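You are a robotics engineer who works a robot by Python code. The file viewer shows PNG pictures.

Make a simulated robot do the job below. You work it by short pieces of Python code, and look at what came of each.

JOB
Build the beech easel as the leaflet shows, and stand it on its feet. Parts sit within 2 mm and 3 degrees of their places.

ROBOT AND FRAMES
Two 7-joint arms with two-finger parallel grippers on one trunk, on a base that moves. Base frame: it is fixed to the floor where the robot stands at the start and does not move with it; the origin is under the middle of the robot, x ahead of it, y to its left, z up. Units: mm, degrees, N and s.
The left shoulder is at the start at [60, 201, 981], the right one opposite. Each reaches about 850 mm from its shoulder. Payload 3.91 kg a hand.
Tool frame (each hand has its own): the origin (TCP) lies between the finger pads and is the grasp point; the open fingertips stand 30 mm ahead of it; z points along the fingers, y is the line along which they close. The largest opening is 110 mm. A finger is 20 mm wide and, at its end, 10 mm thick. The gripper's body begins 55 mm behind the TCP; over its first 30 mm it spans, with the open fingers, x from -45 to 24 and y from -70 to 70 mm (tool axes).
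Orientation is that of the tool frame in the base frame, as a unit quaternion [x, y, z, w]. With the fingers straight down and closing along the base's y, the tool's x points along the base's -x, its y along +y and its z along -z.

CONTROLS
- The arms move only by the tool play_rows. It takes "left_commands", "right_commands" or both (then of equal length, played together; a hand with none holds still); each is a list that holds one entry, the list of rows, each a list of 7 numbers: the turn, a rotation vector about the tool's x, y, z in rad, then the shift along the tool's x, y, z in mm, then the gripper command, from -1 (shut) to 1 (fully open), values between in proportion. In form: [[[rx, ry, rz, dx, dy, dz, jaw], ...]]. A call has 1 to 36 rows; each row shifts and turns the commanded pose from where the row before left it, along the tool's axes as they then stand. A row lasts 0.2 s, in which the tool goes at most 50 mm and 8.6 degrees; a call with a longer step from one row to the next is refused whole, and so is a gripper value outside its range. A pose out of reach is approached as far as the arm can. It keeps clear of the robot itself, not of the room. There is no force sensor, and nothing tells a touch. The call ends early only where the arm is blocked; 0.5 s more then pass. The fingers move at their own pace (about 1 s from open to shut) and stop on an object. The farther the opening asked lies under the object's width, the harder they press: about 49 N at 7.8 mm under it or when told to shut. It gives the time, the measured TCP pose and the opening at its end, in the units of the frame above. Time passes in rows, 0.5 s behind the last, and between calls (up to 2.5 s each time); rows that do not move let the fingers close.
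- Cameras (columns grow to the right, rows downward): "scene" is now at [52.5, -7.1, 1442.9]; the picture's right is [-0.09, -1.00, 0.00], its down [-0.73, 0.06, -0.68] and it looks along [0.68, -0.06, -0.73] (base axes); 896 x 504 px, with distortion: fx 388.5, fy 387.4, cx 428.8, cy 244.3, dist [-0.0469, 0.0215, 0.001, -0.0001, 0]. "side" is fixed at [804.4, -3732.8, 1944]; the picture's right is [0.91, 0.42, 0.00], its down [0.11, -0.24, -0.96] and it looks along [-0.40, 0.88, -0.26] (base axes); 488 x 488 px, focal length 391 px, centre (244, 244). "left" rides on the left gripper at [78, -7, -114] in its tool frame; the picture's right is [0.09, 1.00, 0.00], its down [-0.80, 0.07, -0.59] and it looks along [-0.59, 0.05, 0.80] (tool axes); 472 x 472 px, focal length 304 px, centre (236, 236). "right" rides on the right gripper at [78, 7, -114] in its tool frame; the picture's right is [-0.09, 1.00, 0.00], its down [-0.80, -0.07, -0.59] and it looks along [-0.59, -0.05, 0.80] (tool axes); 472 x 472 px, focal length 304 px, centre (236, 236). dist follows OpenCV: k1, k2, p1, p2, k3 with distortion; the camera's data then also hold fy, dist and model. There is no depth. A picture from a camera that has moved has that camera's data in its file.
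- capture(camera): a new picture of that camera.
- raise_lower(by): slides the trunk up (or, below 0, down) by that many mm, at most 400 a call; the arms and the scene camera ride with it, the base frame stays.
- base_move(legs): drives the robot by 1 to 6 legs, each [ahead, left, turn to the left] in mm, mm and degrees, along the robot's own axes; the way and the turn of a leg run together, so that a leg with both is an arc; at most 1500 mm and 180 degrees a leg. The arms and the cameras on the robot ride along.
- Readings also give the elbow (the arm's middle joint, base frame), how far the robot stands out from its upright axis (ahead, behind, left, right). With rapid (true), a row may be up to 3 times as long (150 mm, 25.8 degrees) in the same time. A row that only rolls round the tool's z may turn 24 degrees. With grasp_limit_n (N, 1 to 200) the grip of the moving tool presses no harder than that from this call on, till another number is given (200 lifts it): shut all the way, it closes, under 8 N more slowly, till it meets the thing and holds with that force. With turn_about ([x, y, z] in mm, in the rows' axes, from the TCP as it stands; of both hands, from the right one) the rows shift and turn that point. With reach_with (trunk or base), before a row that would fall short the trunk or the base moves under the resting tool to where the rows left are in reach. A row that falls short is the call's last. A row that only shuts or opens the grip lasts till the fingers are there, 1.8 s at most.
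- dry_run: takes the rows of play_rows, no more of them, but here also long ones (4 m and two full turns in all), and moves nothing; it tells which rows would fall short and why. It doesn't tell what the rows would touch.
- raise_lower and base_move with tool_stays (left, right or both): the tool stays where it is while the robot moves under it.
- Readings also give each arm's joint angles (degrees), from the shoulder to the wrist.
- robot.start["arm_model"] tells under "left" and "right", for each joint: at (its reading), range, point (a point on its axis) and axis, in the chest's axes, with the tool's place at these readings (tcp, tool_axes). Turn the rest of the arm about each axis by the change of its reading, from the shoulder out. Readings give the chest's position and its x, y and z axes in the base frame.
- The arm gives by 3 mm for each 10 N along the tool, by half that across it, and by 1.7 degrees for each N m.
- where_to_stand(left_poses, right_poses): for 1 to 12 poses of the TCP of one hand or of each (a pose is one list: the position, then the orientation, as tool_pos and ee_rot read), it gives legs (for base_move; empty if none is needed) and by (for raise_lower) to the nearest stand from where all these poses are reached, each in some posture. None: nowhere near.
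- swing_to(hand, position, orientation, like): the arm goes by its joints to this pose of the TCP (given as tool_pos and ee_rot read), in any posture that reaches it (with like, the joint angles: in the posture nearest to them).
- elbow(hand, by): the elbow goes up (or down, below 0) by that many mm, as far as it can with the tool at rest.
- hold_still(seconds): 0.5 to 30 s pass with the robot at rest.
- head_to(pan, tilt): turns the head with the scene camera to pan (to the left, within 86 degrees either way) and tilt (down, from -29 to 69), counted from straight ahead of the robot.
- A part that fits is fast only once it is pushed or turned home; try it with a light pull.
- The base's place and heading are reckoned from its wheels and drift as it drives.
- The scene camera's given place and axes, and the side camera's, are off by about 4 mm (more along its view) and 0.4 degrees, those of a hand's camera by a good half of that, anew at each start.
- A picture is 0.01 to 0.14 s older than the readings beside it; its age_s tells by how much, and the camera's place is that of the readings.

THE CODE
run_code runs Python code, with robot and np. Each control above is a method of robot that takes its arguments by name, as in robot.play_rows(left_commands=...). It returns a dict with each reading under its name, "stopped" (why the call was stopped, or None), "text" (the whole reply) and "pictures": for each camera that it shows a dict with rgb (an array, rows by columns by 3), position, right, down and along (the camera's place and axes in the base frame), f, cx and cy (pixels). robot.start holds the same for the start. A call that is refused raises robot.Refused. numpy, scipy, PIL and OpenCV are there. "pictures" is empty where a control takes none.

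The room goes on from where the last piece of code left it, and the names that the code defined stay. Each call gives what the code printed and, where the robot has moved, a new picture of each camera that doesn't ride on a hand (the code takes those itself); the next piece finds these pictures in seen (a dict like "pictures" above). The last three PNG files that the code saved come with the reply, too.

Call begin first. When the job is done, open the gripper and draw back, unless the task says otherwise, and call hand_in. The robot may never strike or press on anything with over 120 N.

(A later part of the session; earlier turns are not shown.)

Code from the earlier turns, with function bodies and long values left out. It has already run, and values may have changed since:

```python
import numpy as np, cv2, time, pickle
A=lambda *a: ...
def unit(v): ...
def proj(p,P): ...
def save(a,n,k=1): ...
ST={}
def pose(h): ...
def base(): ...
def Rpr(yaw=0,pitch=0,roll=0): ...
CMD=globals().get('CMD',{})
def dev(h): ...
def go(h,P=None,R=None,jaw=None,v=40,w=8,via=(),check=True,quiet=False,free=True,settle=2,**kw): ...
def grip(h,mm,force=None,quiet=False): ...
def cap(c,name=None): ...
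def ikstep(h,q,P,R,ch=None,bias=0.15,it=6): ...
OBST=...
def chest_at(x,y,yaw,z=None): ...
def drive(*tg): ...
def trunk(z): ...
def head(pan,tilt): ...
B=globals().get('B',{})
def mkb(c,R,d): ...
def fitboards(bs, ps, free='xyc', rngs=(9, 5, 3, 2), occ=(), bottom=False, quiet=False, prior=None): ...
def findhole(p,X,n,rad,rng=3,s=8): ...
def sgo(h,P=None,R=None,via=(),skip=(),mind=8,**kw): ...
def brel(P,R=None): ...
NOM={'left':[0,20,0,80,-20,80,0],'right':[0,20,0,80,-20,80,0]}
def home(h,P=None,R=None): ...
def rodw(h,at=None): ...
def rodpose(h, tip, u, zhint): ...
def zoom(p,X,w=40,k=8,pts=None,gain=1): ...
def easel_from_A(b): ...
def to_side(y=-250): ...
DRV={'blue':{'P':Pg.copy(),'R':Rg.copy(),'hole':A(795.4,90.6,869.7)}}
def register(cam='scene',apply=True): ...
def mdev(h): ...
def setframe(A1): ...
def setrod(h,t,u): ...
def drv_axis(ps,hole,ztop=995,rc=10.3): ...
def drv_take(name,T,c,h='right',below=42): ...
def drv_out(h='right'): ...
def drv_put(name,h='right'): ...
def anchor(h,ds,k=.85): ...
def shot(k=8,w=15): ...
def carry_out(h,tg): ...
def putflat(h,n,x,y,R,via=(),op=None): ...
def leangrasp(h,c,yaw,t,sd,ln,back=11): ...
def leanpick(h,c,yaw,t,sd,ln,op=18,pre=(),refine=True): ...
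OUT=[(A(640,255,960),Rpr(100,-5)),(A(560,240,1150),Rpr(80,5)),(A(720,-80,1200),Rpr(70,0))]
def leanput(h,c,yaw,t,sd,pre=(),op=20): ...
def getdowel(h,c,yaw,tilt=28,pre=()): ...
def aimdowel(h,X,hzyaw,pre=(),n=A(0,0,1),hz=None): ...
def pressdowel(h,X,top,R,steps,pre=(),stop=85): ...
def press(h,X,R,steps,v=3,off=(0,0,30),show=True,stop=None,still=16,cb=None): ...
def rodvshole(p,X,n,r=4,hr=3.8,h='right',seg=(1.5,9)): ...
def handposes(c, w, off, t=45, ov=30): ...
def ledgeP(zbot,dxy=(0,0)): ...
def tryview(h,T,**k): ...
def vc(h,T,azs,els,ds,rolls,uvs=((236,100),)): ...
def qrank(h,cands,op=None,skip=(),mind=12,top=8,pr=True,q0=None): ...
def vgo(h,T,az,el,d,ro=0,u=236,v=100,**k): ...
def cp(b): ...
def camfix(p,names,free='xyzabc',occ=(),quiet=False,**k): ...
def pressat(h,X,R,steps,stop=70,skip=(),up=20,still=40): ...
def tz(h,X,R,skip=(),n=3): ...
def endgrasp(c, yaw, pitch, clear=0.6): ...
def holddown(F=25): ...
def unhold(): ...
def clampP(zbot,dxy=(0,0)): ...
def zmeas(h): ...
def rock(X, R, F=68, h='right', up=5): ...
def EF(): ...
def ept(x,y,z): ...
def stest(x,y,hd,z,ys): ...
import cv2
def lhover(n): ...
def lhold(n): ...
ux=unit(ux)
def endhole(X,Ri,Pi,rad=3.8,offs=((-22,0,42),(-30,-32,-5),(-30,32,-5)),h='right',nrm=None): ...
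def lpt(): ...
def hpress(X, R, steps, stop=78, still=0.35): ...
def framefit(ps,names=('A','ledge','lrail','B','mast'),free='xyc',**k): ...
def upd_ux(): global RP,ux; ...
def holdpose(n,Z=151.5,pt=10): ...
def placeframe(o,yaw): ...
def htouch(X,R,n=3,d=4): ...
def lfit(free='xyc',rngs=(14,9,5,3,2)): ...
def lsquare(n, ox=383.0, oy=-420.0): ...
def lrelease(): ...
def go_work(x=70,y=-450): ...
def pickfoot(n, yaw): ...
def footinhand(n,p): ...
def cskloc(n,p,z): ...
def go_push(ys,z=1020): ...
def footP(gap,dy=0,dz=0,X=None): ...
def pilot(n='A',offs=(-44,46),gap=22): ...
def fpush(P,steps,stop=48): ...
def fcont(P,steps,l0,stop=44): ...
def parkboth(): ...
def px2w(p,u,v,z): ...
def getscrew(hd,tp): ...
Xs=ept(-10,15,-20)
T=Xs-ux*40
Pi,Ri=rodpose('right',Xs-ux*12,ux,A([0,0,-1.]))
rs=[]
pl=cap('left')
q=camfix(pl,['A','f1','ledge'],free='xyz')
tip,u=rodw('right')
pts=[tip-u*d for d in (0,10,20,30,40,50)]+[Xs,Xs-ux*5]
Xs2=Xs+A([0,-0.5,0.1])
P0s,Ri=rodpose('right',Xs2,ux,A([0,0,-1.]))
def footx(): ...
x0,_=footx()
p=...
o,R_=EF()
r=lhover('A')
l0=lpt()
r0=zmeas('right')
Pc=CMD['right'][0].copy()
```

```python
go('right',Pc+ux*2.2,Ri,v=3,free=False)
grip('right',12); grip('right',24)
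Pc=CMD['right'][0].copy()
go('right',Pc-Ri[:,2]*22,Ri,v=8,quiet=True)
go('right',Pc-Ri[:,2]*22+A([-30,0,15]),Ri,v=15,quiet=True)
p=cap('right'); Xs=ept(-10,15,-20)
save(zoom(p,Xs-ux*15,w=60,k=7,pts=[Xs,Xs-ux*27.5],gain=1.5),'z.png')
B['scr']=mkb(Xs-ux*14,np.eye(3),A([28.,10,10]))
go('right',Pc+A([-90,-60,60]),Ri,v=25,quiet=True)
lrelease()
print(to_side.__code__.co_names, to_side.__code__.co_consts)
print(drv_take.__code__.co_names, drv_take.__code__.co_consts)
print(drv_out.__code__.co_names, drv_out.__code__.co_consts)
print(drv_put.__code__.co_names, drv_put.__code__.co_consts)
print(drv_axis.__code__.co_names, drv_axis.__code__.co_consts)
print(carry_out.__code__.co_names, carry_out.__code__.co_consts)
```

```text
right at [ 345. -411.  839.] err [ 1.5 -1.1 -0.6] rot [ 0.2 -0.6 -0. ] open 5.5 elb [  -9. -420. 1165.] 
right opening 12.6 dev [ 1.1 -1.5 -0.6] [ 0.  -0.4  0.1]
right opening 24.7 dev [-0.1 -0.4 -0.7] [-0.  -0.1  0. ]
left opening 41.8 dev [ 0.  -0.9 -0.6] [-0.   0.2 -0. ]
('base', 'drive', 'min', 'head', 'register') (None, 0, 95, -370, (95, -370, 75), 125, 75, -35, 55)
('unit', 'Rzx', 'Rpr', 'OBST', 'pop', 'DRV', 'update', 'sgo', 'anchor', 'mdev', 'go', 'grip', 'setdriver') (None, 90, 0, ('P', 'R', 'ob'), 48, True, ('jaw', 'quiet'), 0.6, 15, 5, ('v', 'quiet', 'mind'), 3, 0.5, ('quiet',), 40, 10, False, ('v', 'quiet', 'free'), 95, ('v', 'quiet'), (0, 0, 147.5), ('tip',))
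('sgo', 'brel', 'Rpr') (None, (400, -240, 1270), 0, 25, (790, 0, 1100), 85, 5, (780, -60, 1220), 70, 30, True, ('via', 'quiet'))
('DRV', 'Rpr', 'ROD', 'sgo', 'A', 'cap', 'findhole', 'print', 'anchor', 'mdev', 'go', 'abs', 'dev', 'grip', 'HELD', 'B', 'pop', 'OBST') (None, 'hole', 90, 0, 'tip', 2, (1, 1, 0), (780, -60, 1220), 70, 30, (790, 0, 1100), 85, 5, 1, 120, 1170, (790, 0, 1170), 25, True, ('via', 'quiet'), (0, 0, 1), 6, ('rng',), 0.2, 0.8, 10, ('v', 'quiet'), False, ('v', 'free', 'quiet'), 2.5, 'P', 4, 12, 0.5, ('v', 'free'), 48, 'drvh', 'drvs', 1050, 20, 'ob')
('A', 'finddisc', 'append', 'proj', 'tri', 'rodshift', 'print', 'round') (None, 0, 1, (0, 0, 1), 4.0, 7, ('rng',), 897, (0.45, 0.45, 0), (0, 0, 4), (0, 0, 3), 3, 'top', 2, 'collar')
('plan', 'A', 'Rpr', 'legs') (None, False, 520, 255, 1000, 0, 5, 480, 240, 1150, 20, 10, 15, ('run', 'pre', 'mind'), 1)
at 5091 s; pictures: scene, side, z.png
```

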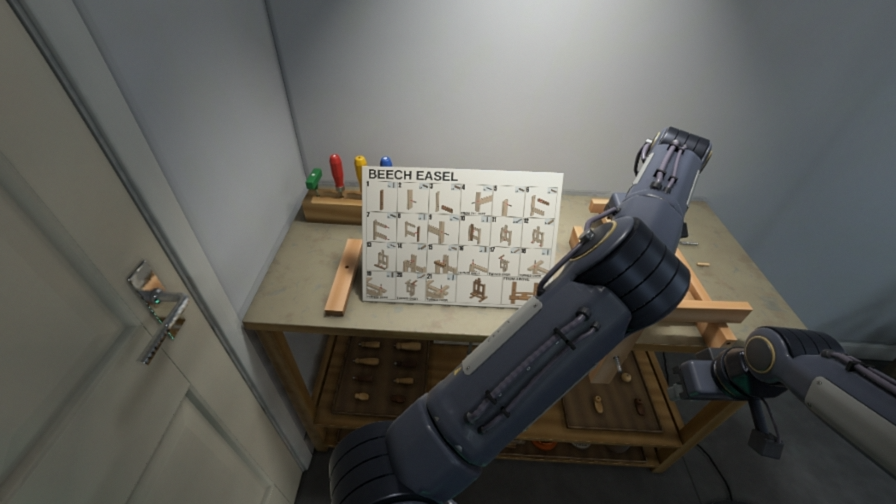

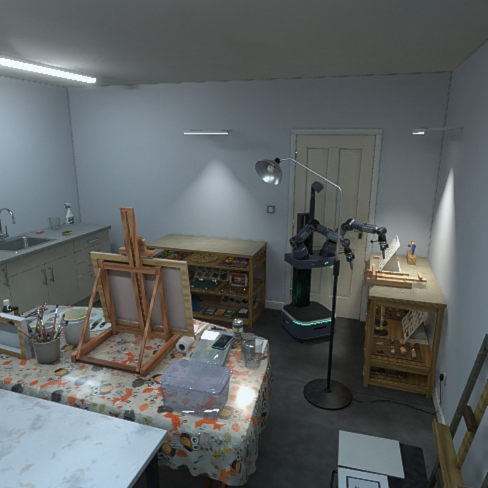

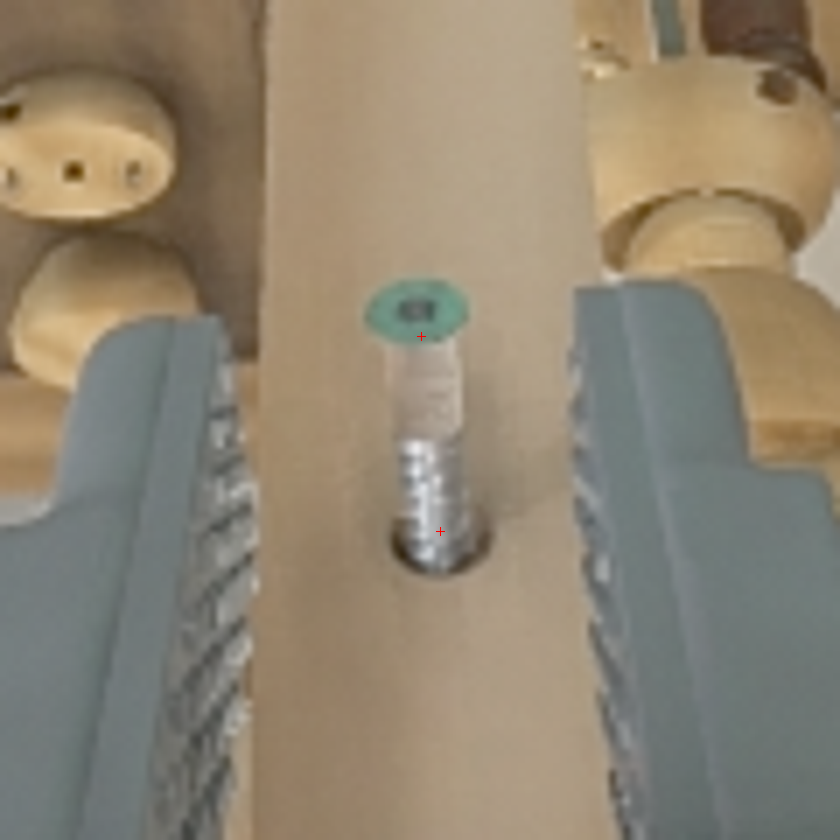

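```python
parkboth()
trunk(1132)
drive((-110,-150,0))
ims=[]; PH=[]
for pan in (-86,-45):
    head(pan,69); p=cap('scene'); PH.append(p); ims.append(p['rgb'])
save(np.vstack(ims),'o.png'); head(0,52)
ps=cap('side'); im=cv2.resize(np.ascontiguousarray(ps['rgb'][170:370,240:440]),None,fx=5,fy=5,interpolation=cv2.INTER_CUBIC)
im=np.clip(im*1.6,0,255).astype(np.uint8); bx,by=base()[0]
for z in (800,850,900,950,1000):
    u,v=np.ravel(proj(ps,A([bx,by-290,z])))[:2]; cv2.circle(im,(int((u-240)*5),int((v-170)*5)),2,(255,0,0),-1)
save(im,'o2.png'); print(base())
```

```text
plan left try 0 {}
left home None [-14.1, -9.5, 8.6, 92.8, -20.7, 94.2, 18.4]
plan right try 0 {}
right at [ 149.8 -538.5  998.5] err [-0.2  1.4 -1.5] rot [-0.3  0.3 -0.3] open 24.7 elb [-277. -482. 1270.] DEVIATES
plan right try 0 {}
right home None [-10.4, -9.9, 11.0, 92.9, -20.4, 94.3, 17.7]
base (array([-108.5, -147.6]), np.float64(-1.04), 1131.4)
(array([-108.5, -147.6]), np.float64(-1.04), 1131.4)
at 5115 s; pictures: scene, side, o.png, o2.png
```

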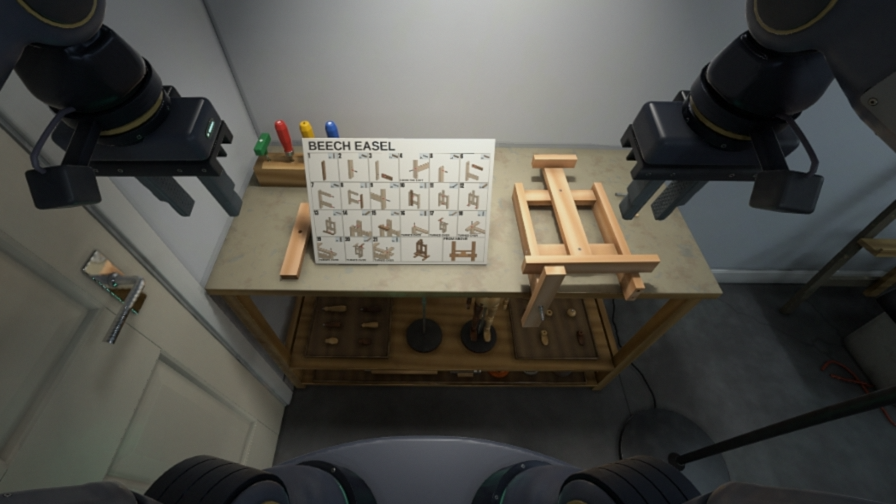

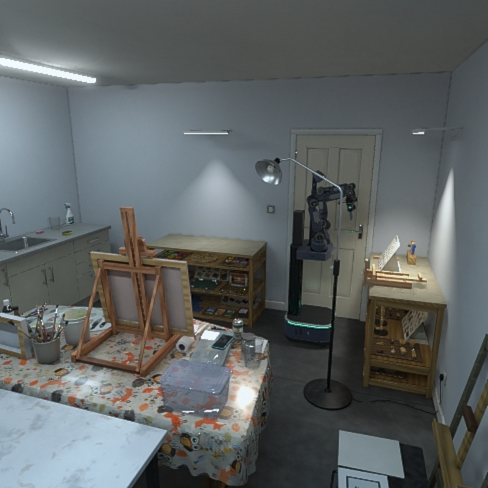

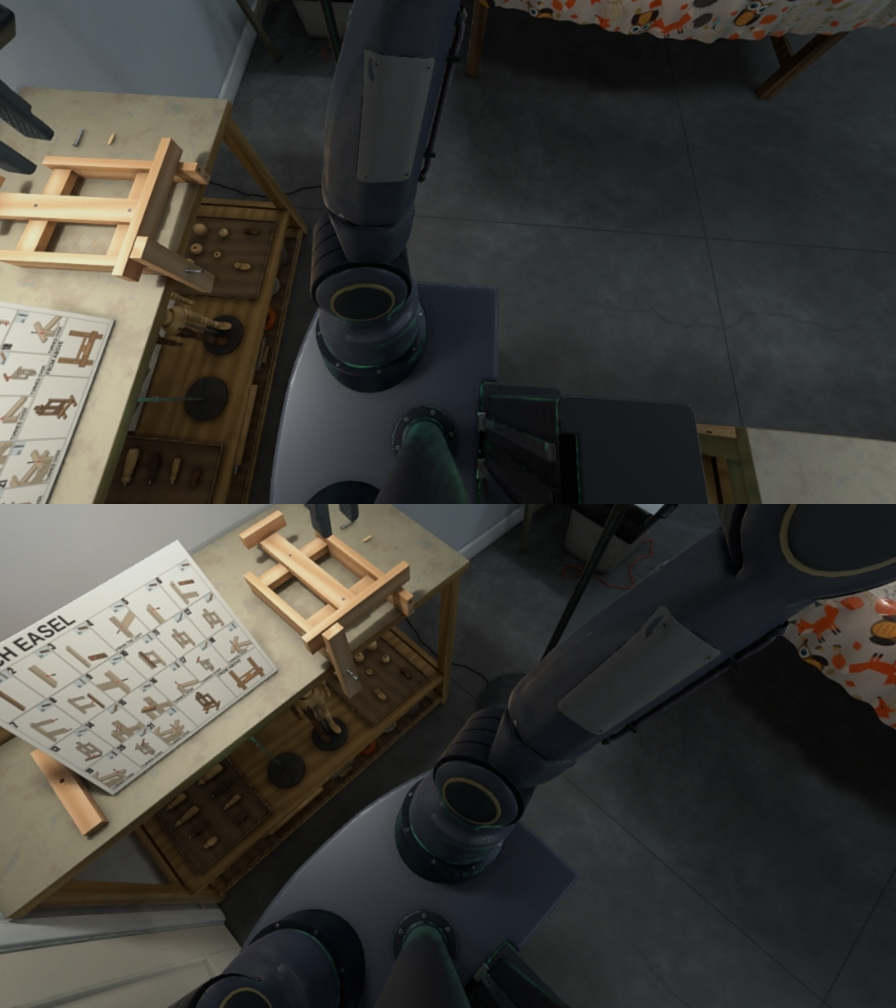

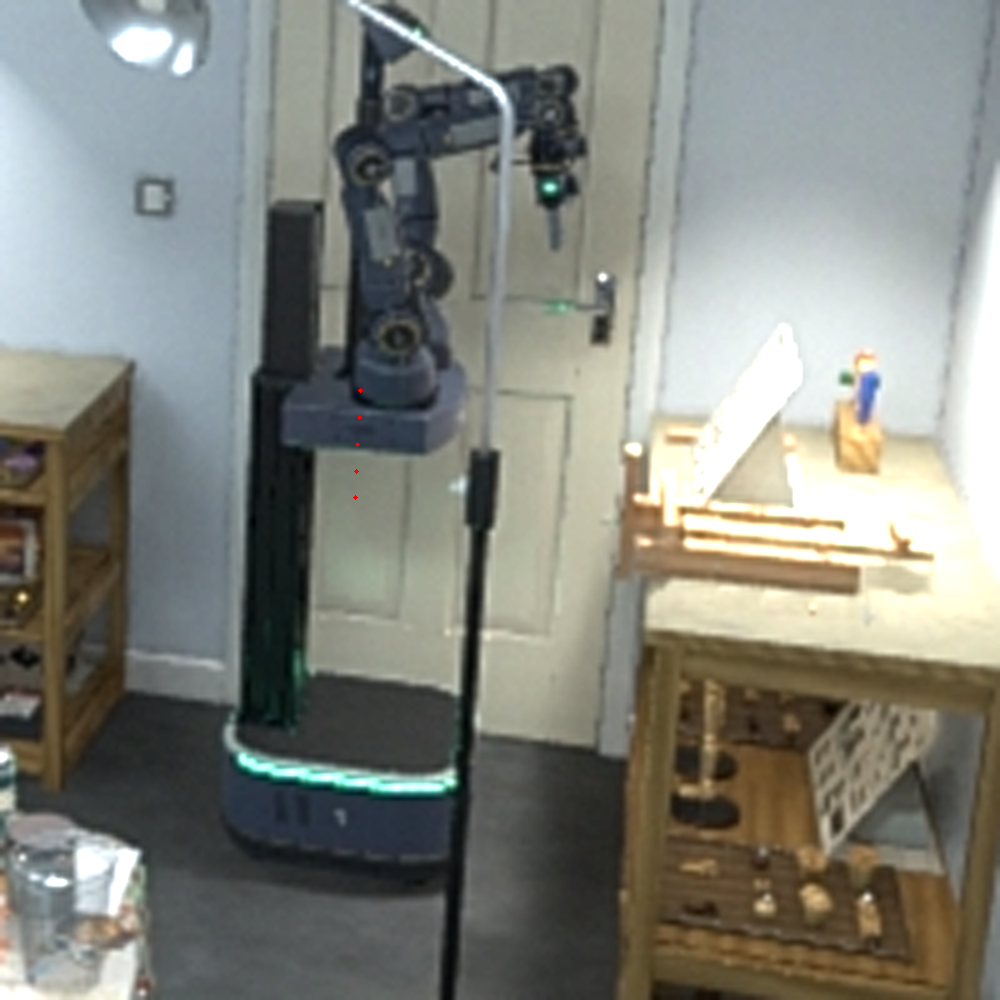

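```python
import inspect
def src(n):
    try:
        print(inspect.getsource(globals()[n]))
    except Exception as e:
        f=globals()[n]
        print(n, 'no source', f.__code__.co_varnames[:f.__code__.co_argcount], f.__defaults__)
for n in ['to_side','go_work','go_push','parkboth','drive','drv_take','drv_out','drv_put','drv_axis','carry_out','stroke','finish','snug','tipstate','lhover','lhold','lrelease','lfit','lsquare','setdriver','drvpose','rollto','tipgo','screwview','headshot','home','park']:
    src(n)
print(base(), ST.keys())
```

```text
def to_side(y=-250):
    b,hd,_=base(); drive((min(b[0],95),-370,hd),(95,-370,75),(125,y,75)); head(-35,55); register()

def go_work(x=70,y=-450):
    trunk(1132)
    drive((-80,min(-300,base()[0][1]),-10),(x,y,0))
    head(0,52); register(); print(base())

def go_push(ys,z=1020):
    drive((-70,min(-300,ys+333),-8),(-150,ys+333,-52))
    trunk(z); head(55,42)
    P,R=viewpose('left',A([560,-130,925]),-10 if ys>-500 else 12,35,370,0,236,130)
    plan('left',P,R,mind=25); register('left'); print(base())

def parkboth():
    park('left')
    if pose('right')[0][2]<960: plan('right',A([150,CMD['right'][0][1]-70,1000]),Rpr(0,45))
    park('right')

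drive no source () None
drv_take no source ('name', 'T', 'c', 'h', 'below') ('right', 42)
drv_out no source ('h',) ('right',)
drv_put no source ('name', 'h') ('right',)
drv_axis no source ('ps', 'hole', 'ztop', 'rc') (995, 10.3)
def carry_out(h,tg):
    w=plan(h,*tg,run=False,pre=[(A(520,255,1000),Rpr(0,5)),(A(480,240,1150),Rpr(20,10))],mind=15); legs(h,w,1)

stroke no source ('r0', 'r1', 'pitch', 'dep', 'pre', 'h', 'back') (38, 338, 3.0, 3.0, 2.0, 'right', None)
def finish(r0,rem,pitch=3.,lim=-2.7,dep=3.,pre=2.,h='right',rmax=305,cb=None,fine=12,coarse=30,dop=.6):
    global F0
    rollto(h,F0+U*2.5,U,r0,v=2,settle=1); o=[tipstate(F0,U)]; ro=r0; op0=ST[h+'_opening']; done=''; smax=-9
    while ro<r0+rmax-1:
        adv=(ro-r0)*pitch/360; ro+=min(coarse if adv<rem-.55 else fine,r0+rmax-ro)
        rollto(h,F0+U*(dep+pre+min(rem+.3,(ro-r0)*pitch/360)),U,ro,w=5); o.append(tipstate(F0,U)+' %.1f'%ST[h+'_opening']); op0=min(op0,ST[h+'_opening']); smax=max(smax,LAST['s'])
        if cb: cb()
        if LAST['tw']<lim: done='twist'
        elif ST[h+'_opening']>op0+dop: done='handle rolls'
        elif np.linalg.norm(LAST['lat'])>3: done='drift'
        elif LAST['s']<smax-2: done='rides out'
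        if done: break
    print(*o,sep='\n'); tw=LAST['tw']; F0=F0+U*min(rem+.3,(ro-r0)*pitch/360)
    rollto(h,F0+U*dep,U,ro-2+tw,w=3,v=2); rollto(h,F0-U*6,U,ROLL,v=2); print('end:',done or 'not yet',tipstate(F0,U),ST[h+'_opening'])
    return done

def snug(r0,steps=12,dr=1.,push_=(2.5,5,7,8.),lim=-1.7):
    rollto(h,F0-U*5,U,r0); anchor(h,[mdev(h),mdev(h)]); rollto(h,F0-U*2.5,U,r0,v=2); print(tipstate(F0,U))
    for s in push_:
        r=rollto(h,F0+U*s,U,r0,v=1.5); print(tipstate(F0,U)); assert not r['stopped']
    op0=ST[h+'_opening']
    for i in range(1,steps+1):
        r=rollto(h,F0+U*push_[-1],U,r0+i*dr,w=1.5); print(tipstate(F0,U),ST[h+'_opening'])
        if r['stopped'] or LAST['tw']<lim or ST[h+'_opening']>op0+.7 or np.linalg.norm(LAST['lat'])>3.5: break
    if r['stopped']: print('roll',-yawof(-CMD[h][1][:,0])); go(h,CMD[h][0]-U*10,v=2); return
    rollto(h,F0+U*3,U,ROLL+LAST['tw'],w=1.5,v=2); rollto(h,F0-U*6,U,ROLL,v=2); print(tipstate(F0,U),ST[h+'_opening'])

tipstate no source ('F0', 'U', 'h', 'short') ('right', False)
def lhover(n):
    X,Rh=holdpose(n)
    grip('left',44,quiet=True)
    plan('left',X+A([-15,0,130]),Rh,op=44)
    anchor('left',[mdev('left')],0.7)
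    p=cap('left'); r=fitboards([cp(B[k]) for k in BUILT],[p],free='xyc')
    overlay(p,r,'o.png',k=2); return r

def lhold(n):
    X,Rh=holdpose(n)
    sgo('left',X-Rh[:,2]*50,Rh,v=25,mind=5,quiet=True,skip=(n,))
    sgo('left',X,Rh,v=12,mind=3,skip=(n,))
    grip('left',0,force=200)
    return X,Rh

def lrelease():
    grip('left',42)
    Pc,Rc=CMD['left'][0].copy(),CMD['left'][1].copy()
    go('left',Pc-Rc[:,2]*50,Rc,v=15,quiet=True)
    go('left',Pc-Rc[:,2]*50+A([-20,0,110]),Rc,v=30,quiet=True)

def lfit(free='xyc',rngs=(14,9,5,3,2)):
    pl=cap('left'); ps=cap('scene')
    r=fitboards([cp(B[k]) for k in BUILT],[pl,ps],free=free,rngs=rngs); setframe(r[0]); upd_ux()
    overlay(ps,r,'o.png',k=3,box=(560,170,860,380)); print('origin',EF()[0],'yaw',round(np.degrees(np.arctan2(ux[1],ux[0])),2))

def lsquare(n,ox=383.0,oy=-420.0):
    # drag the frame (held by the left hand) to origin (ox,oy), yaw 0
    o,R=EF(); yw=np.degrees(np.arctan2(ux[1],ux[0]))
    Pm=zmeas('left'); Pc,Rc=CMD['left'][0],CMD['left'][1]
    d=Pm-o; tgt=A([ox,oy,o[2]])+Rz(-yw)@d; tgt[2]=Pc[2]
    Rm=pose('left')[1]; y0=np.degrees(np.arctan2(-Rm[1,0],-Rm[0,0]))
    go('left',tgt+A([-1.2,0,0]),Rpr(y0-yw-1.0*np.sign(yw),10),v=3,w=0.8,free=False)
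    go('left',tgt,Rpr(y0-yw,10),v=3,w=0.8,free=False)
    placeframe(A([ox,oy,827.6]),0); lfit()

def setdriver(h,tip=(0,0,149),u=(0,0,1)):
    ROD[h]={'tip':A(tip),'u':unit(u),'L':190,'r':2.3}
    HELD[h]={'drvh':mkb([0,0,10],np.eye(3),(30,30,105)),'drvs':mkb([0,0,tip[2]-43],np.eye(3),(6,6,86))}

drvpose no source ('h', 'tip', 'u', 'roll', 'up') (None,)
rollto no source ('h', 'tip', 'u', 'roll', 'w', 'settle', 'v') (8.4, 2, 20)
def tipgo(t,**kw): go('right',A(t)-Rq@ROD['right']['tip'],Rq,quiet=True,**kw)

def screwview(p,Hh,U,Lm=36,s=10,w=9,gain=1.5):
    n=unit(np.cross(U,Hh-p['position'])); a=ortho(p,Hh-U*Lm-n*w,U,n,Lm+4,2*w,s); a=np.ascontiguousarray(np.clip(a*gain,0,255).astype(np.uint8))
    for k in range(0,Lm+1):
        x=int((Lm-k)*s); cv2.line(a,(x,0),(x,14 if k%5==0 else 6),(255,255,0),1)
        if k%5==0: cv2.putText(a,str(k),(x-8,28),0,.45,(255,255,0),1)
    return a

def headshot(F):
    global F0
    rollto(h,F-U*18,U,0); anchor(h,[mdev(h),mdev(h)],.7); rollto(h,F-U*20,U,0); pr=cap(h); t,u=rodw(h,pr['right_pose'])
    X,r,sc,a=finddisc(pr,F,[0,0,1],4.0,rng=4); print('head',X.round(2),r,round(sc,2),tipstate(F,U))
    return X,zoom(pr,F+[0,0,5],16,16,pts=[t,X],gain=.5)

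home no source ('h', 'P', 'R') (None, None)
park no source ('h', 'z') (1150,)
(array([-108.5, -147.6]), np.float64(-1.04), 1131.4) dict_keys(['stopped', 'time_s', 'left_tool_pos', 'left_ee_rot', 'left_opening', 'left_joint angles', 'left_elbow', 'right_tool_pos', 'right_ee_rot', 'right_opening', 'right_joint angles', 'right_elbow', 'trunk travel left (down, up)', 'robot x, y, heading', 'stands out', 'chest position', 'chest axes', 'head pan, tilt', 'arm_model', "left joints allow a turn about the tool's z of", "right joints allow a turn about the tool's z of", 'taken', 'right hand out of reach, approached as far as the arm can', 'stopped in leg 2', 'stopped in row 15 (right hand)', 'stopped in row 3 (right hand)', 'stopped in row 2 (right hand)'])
at 5115 s; pictures: none, as the robot has not moved
```

```python
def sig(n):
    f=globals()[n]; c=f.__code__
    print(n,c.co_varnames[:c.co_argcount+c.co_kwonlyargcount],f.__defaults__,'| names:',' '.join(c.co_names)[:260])
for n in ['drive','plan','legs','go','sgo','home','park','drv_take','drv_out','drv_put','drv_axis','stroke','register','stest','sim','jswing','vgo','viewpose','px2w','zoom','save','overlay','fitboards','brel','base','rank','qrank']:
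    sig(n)
print(ST['stands out'],ST['chest position'],ST['chest axes'])
print(OUT); print(DRV)
print(len(PH), [k for k in B], [k for k in OBST])
```

```text
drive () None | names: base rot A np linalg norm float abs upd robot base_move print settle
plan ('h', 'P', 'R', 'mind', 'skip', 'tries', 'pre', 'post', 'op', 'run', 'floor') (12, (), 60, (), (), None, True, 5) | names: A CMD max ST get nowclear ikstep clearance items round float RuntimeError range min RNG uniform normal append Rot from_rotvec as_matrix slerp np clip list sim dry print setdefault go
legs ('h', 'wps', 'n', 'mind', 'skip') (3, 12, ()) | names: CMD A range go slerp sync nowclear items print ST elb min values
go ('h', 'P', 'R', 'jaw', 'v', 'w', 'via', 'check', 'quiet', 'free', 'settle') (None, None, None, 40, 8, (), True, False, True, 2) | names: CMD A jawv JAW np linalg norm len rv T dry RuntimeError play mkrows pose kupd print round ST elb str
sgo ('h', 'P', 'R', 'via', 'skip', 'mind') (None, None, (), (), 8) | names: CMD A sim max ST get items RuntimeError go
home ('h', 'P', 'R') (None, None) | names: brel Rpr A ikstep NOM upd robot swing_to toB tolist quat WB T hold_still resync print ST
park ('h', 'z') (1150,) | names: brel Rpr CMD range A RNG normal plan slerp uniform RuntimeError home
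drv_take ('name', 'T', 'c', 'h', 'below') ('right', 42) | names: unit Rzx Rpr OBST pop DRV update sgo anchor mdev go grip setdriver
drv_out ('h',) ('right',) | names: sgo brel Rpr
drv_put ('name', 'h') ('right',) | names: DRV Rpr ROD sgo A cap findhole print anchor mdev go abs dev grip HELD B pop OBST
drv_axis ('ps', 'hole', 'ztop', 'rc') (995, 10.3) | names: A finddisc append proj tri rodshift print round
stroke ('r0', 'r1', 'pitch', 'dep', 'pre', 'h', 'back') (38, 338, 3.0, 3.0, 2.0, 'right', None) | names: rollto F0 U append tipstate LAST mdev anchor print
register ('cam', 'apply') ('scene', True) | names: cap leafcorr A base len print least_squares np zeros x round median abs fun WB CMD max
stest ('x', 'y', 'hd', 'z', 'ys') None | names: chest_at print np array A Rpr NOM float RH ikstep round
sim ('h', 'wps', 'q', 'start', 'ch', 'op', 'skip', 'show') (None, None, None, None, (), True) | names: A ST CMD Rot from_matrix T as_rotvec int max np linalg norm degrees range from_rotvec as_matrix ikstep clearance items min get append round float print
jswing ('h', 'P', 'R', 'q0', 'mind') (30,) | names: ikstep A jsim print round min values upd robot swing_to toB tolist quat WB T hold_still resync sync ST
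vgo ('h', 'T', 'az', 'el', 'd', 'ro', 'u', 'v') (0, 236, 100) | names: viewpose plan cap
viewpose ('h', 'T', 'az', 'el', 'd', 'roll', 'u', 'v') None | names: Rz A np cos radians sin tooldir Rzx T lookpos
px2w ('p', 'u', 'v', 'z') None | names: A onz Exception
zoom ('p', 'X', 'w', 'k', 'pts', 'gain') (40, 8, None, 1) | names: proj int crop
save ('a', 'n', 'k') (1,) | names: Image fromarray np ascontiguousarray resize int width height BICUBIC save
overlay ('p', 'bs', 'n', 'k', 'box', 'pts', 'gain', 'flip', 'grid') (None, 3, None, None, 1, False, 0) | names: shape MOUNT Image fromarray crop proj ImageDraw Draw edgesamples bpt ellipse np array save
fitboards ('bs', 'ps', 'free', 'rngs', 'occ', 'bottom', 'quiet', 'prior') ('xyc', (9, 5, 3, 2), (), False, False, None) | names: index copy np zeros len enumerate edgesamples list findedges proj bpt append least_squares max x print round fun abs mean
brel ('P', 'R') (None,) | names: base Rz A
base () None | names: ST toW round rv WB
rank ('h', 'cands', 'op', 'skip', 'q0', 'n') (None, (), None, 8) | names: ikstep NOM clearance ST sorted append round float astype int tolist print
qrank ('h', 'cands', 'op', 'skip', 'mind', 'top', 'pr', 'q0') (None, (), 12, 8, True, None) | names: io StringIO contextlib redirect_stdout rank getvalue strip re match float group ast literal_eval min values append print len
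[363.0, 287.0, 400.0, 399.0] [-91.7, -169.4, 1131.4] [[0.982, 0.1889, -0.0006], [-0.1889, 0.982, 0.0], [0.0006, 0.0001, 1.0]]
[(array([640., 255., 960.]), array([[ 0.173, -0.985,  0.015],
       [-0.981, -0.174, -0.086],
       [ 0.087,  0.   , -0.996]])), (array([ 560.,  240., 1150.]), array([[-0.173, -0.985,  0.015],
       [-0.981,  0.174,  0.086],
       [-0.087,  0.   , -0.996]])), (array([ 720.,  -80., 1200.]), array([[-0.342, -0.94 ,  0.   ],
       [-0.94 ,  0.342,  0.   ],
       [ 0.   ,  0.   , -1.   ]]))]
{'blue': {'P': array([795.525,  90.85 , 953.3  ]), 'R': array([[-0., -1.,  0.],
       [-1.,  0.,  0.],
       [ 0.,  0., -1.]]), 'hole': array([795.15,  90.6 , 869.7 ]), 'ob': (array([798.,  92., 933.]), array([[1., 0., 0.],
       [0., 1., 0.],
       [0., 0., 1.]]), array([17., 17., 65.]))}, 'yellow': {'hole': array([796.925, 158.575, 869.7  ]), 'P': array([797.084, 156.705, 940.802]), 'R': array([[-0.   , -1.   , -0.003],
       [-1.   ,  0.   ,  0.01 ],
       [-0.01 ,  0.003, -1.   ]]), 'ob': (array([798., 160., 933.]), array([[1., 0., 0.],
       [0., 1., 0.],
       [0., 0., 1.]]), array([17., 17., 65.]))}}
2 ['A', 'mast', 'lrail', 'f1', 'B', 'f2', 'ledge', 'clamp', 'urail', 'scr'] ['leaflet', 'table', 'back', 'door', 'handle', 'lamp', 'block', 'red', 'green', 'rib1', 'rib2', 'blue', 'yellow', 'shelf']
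at 5115 s; pictures: none, as the robot has not moved
```

```python
register(); p=cap('scene'); save(p['rgb'],'s.png') if False else None
from PIL import Image
Image.fromarray(p['rgb']).resize((1792,1008)).save('s.png'); print(base())
```

```text
register n 285 shift [ 0.14 -0.67  0.85] med res 0.24
register n 285 shift [ 0.01 -0.11  0.01] med res 0.24
(array([-108.4, -148.3]), np.float64(-0.18), 1131.4)
at 5115 s; pictures: s.png
```

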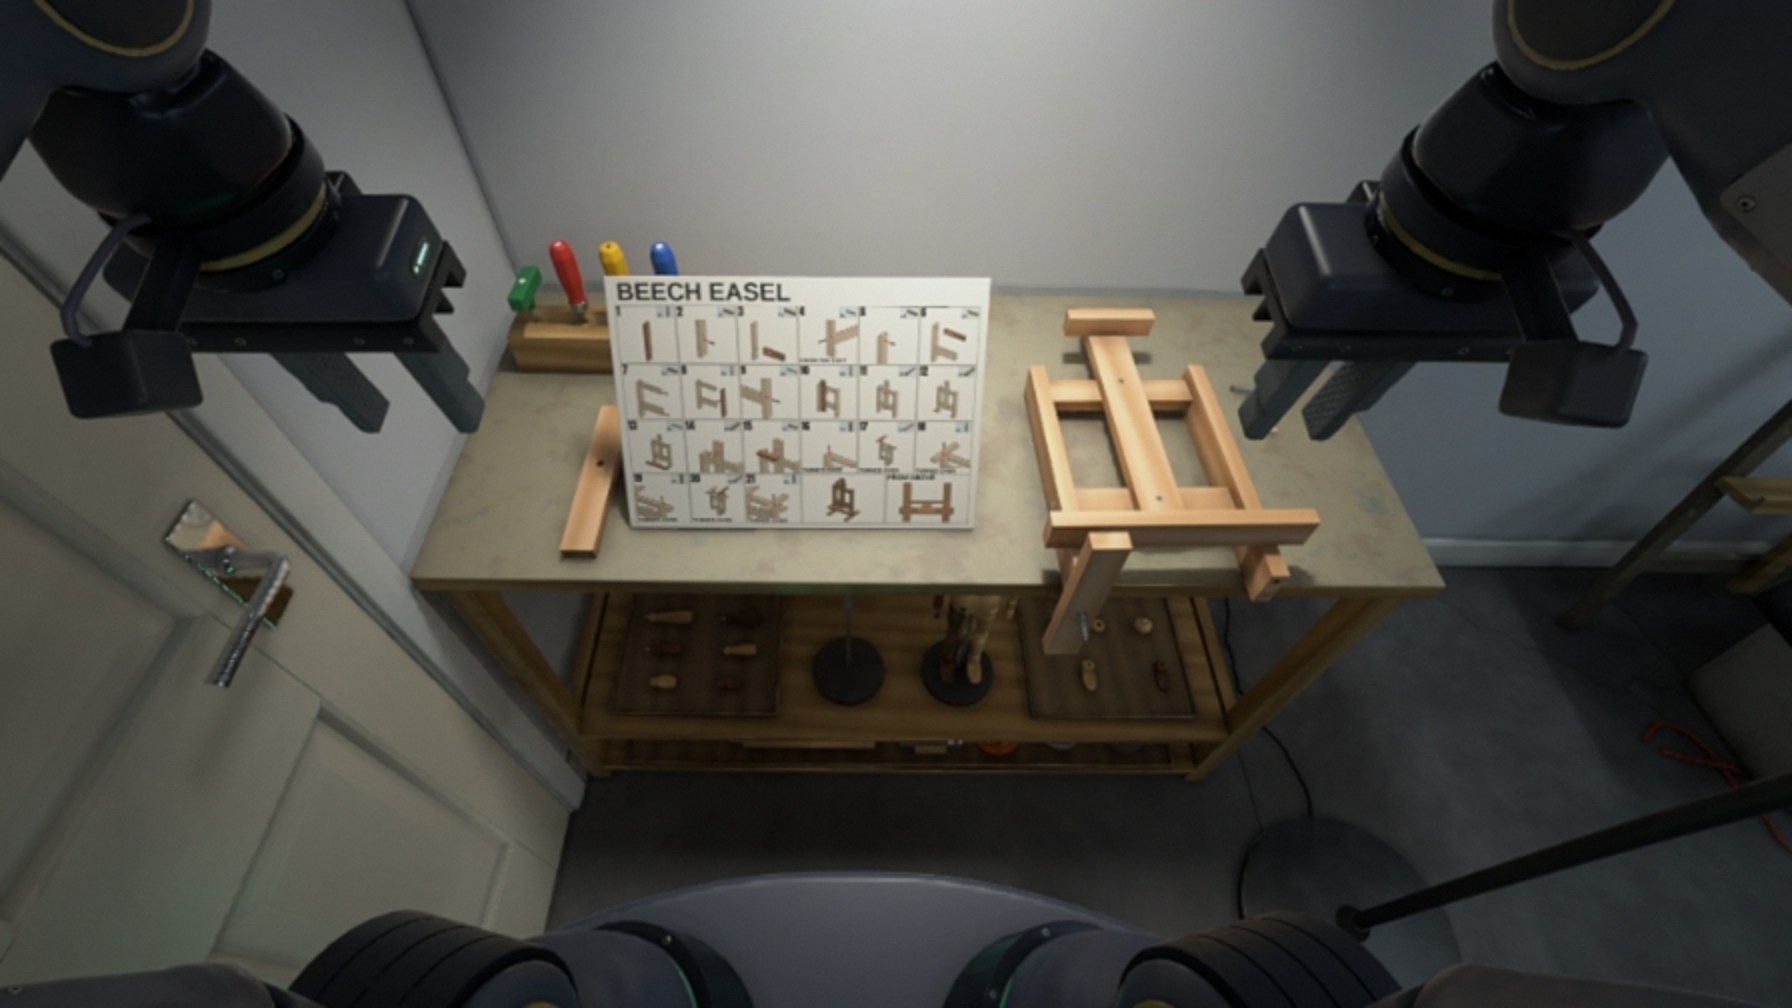

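```python
print(ST['trunk travel left (down, up)'],ST['left_elbow'],ST['right_elbow'])
home('right',*brel([400,-240,1270],Rpr(0,25)))
print(ST['stands out'],ST['left_elbow'],ST['right_elbow'],pose('left')[0],pose('right')[0])
drive((-30,-170,0),(-30,-170,75))
head(-75,60); p=cap('scene'); save(p['rgb'],'s.png',2); print(base())
```

```text
[-576.0, 14.0] [-146.1, 156.3, 1439.4] [-27.1, -492.0, 1441.6]
right home None [-10.2, -8.4, 6.0, 101.5, -25.9, 68.6, 17.9]
[420.0, 287.0, 400.0, 394.0] [-146.1, 156.3, 1439.4] [-19.8, -486.9, 1444.3] [ 220.897   76.134 1312.9  ] [ 290.813 -390.267 1269.7  ]
base (array([ -27.1, -170.6]), np.float64(74.02), 1131.0)
(array([ -27.1, -170.6]), np.float64(74.02), 1131.0)
at 5126 s; pictures: scene, side, s.png
```

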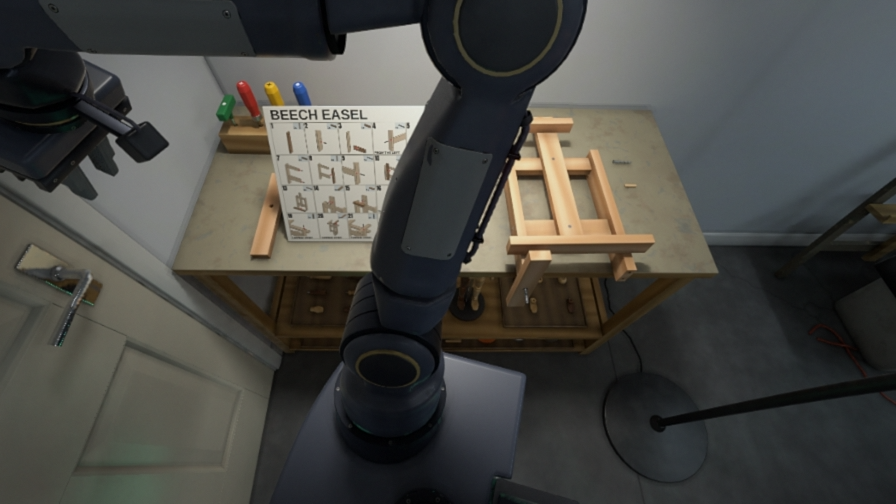

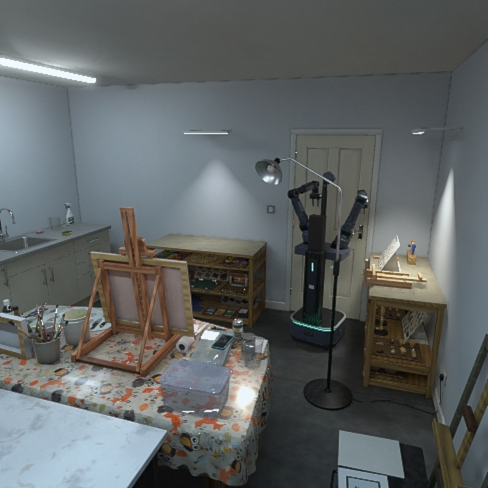

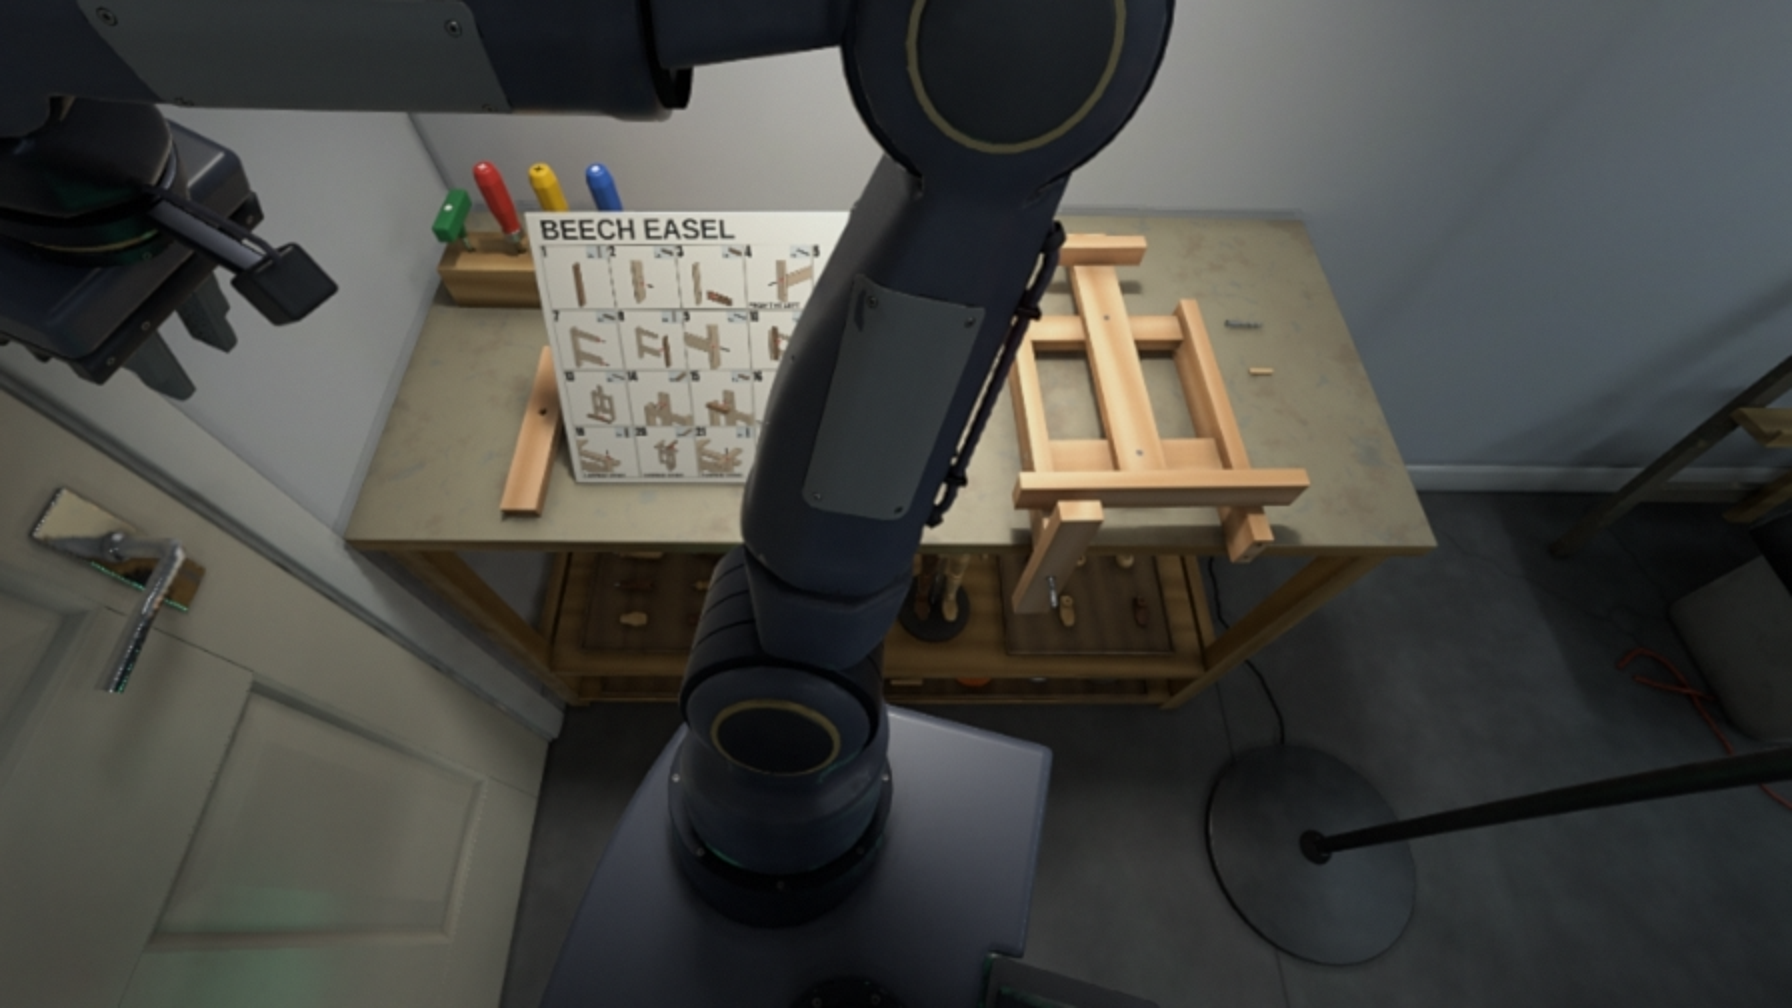

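```python
for z in (940,965,990):
    print(z,px2w(p,525.5,374,z).round(0),px2w(p,445,353,z).round(0),px2w(p,512,476,z).round(0))
print(B['f1']['c'] if 'c' in B['f1'] else B['f1'])
for x,y in [(100,-170),(90,-150),(60,-150)]:
    ch=chest_at(x,y,75,1131.4)
    for P,R in [(A([795.5,91,953]),Rpr(90,0)),(A([795.5,91,1150]),Rpr(90,0))]:
        out=ikstep('right',P,R,NOM['right'],ch) if False else None
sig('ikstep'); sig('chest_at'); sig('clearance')
```

```text
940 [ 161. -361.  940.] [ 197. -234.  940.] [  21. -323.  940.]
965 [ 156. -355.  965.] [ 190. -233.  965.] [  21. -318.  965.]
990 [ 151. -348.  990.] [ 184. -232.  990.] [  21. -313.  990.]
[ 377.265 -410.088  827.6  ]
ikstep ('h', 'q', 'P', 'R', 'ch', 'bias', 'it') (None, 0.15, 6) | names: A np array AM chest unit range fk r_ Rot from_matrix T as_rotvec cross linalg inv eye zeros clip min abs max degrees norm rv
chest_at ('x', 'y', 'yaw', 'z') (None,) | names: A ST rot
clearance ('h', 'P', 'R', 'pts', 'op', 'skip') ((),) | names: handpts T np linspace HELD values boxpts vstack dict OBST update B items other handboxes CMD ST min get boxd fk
at 5126 s; pictures: none, as the robot has not moved
```

```python
def to_side2(y=-165,x=110):
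    b,hd,_=base()
    drive((min(b[0],-30),-170,hd),(-30,-170,75),(x,y,75)); head(-35,55); register(); print(base())
drive((110,-165,75)); p=cap('scene'); save(p['rgb'],'s0.png',1.5)
head(-35,55); register(); p=cap('scene'); save(p['rgb'],'s.png',2); print(base())
```

```text
base (array([ 109.9, -160.9]), np.float64(75.32), 1131.7)
register n 167 shift [-2.05  0.85  0.89] med res 0.19
register n 155 shift [ 0.06 -0.22  0.02] med res 0.19
(array([ 107.9, -160.3]), np.float64(76.23), 1131.7)
at 5130 s; pictures: scene, side, s0.png, s.png
```

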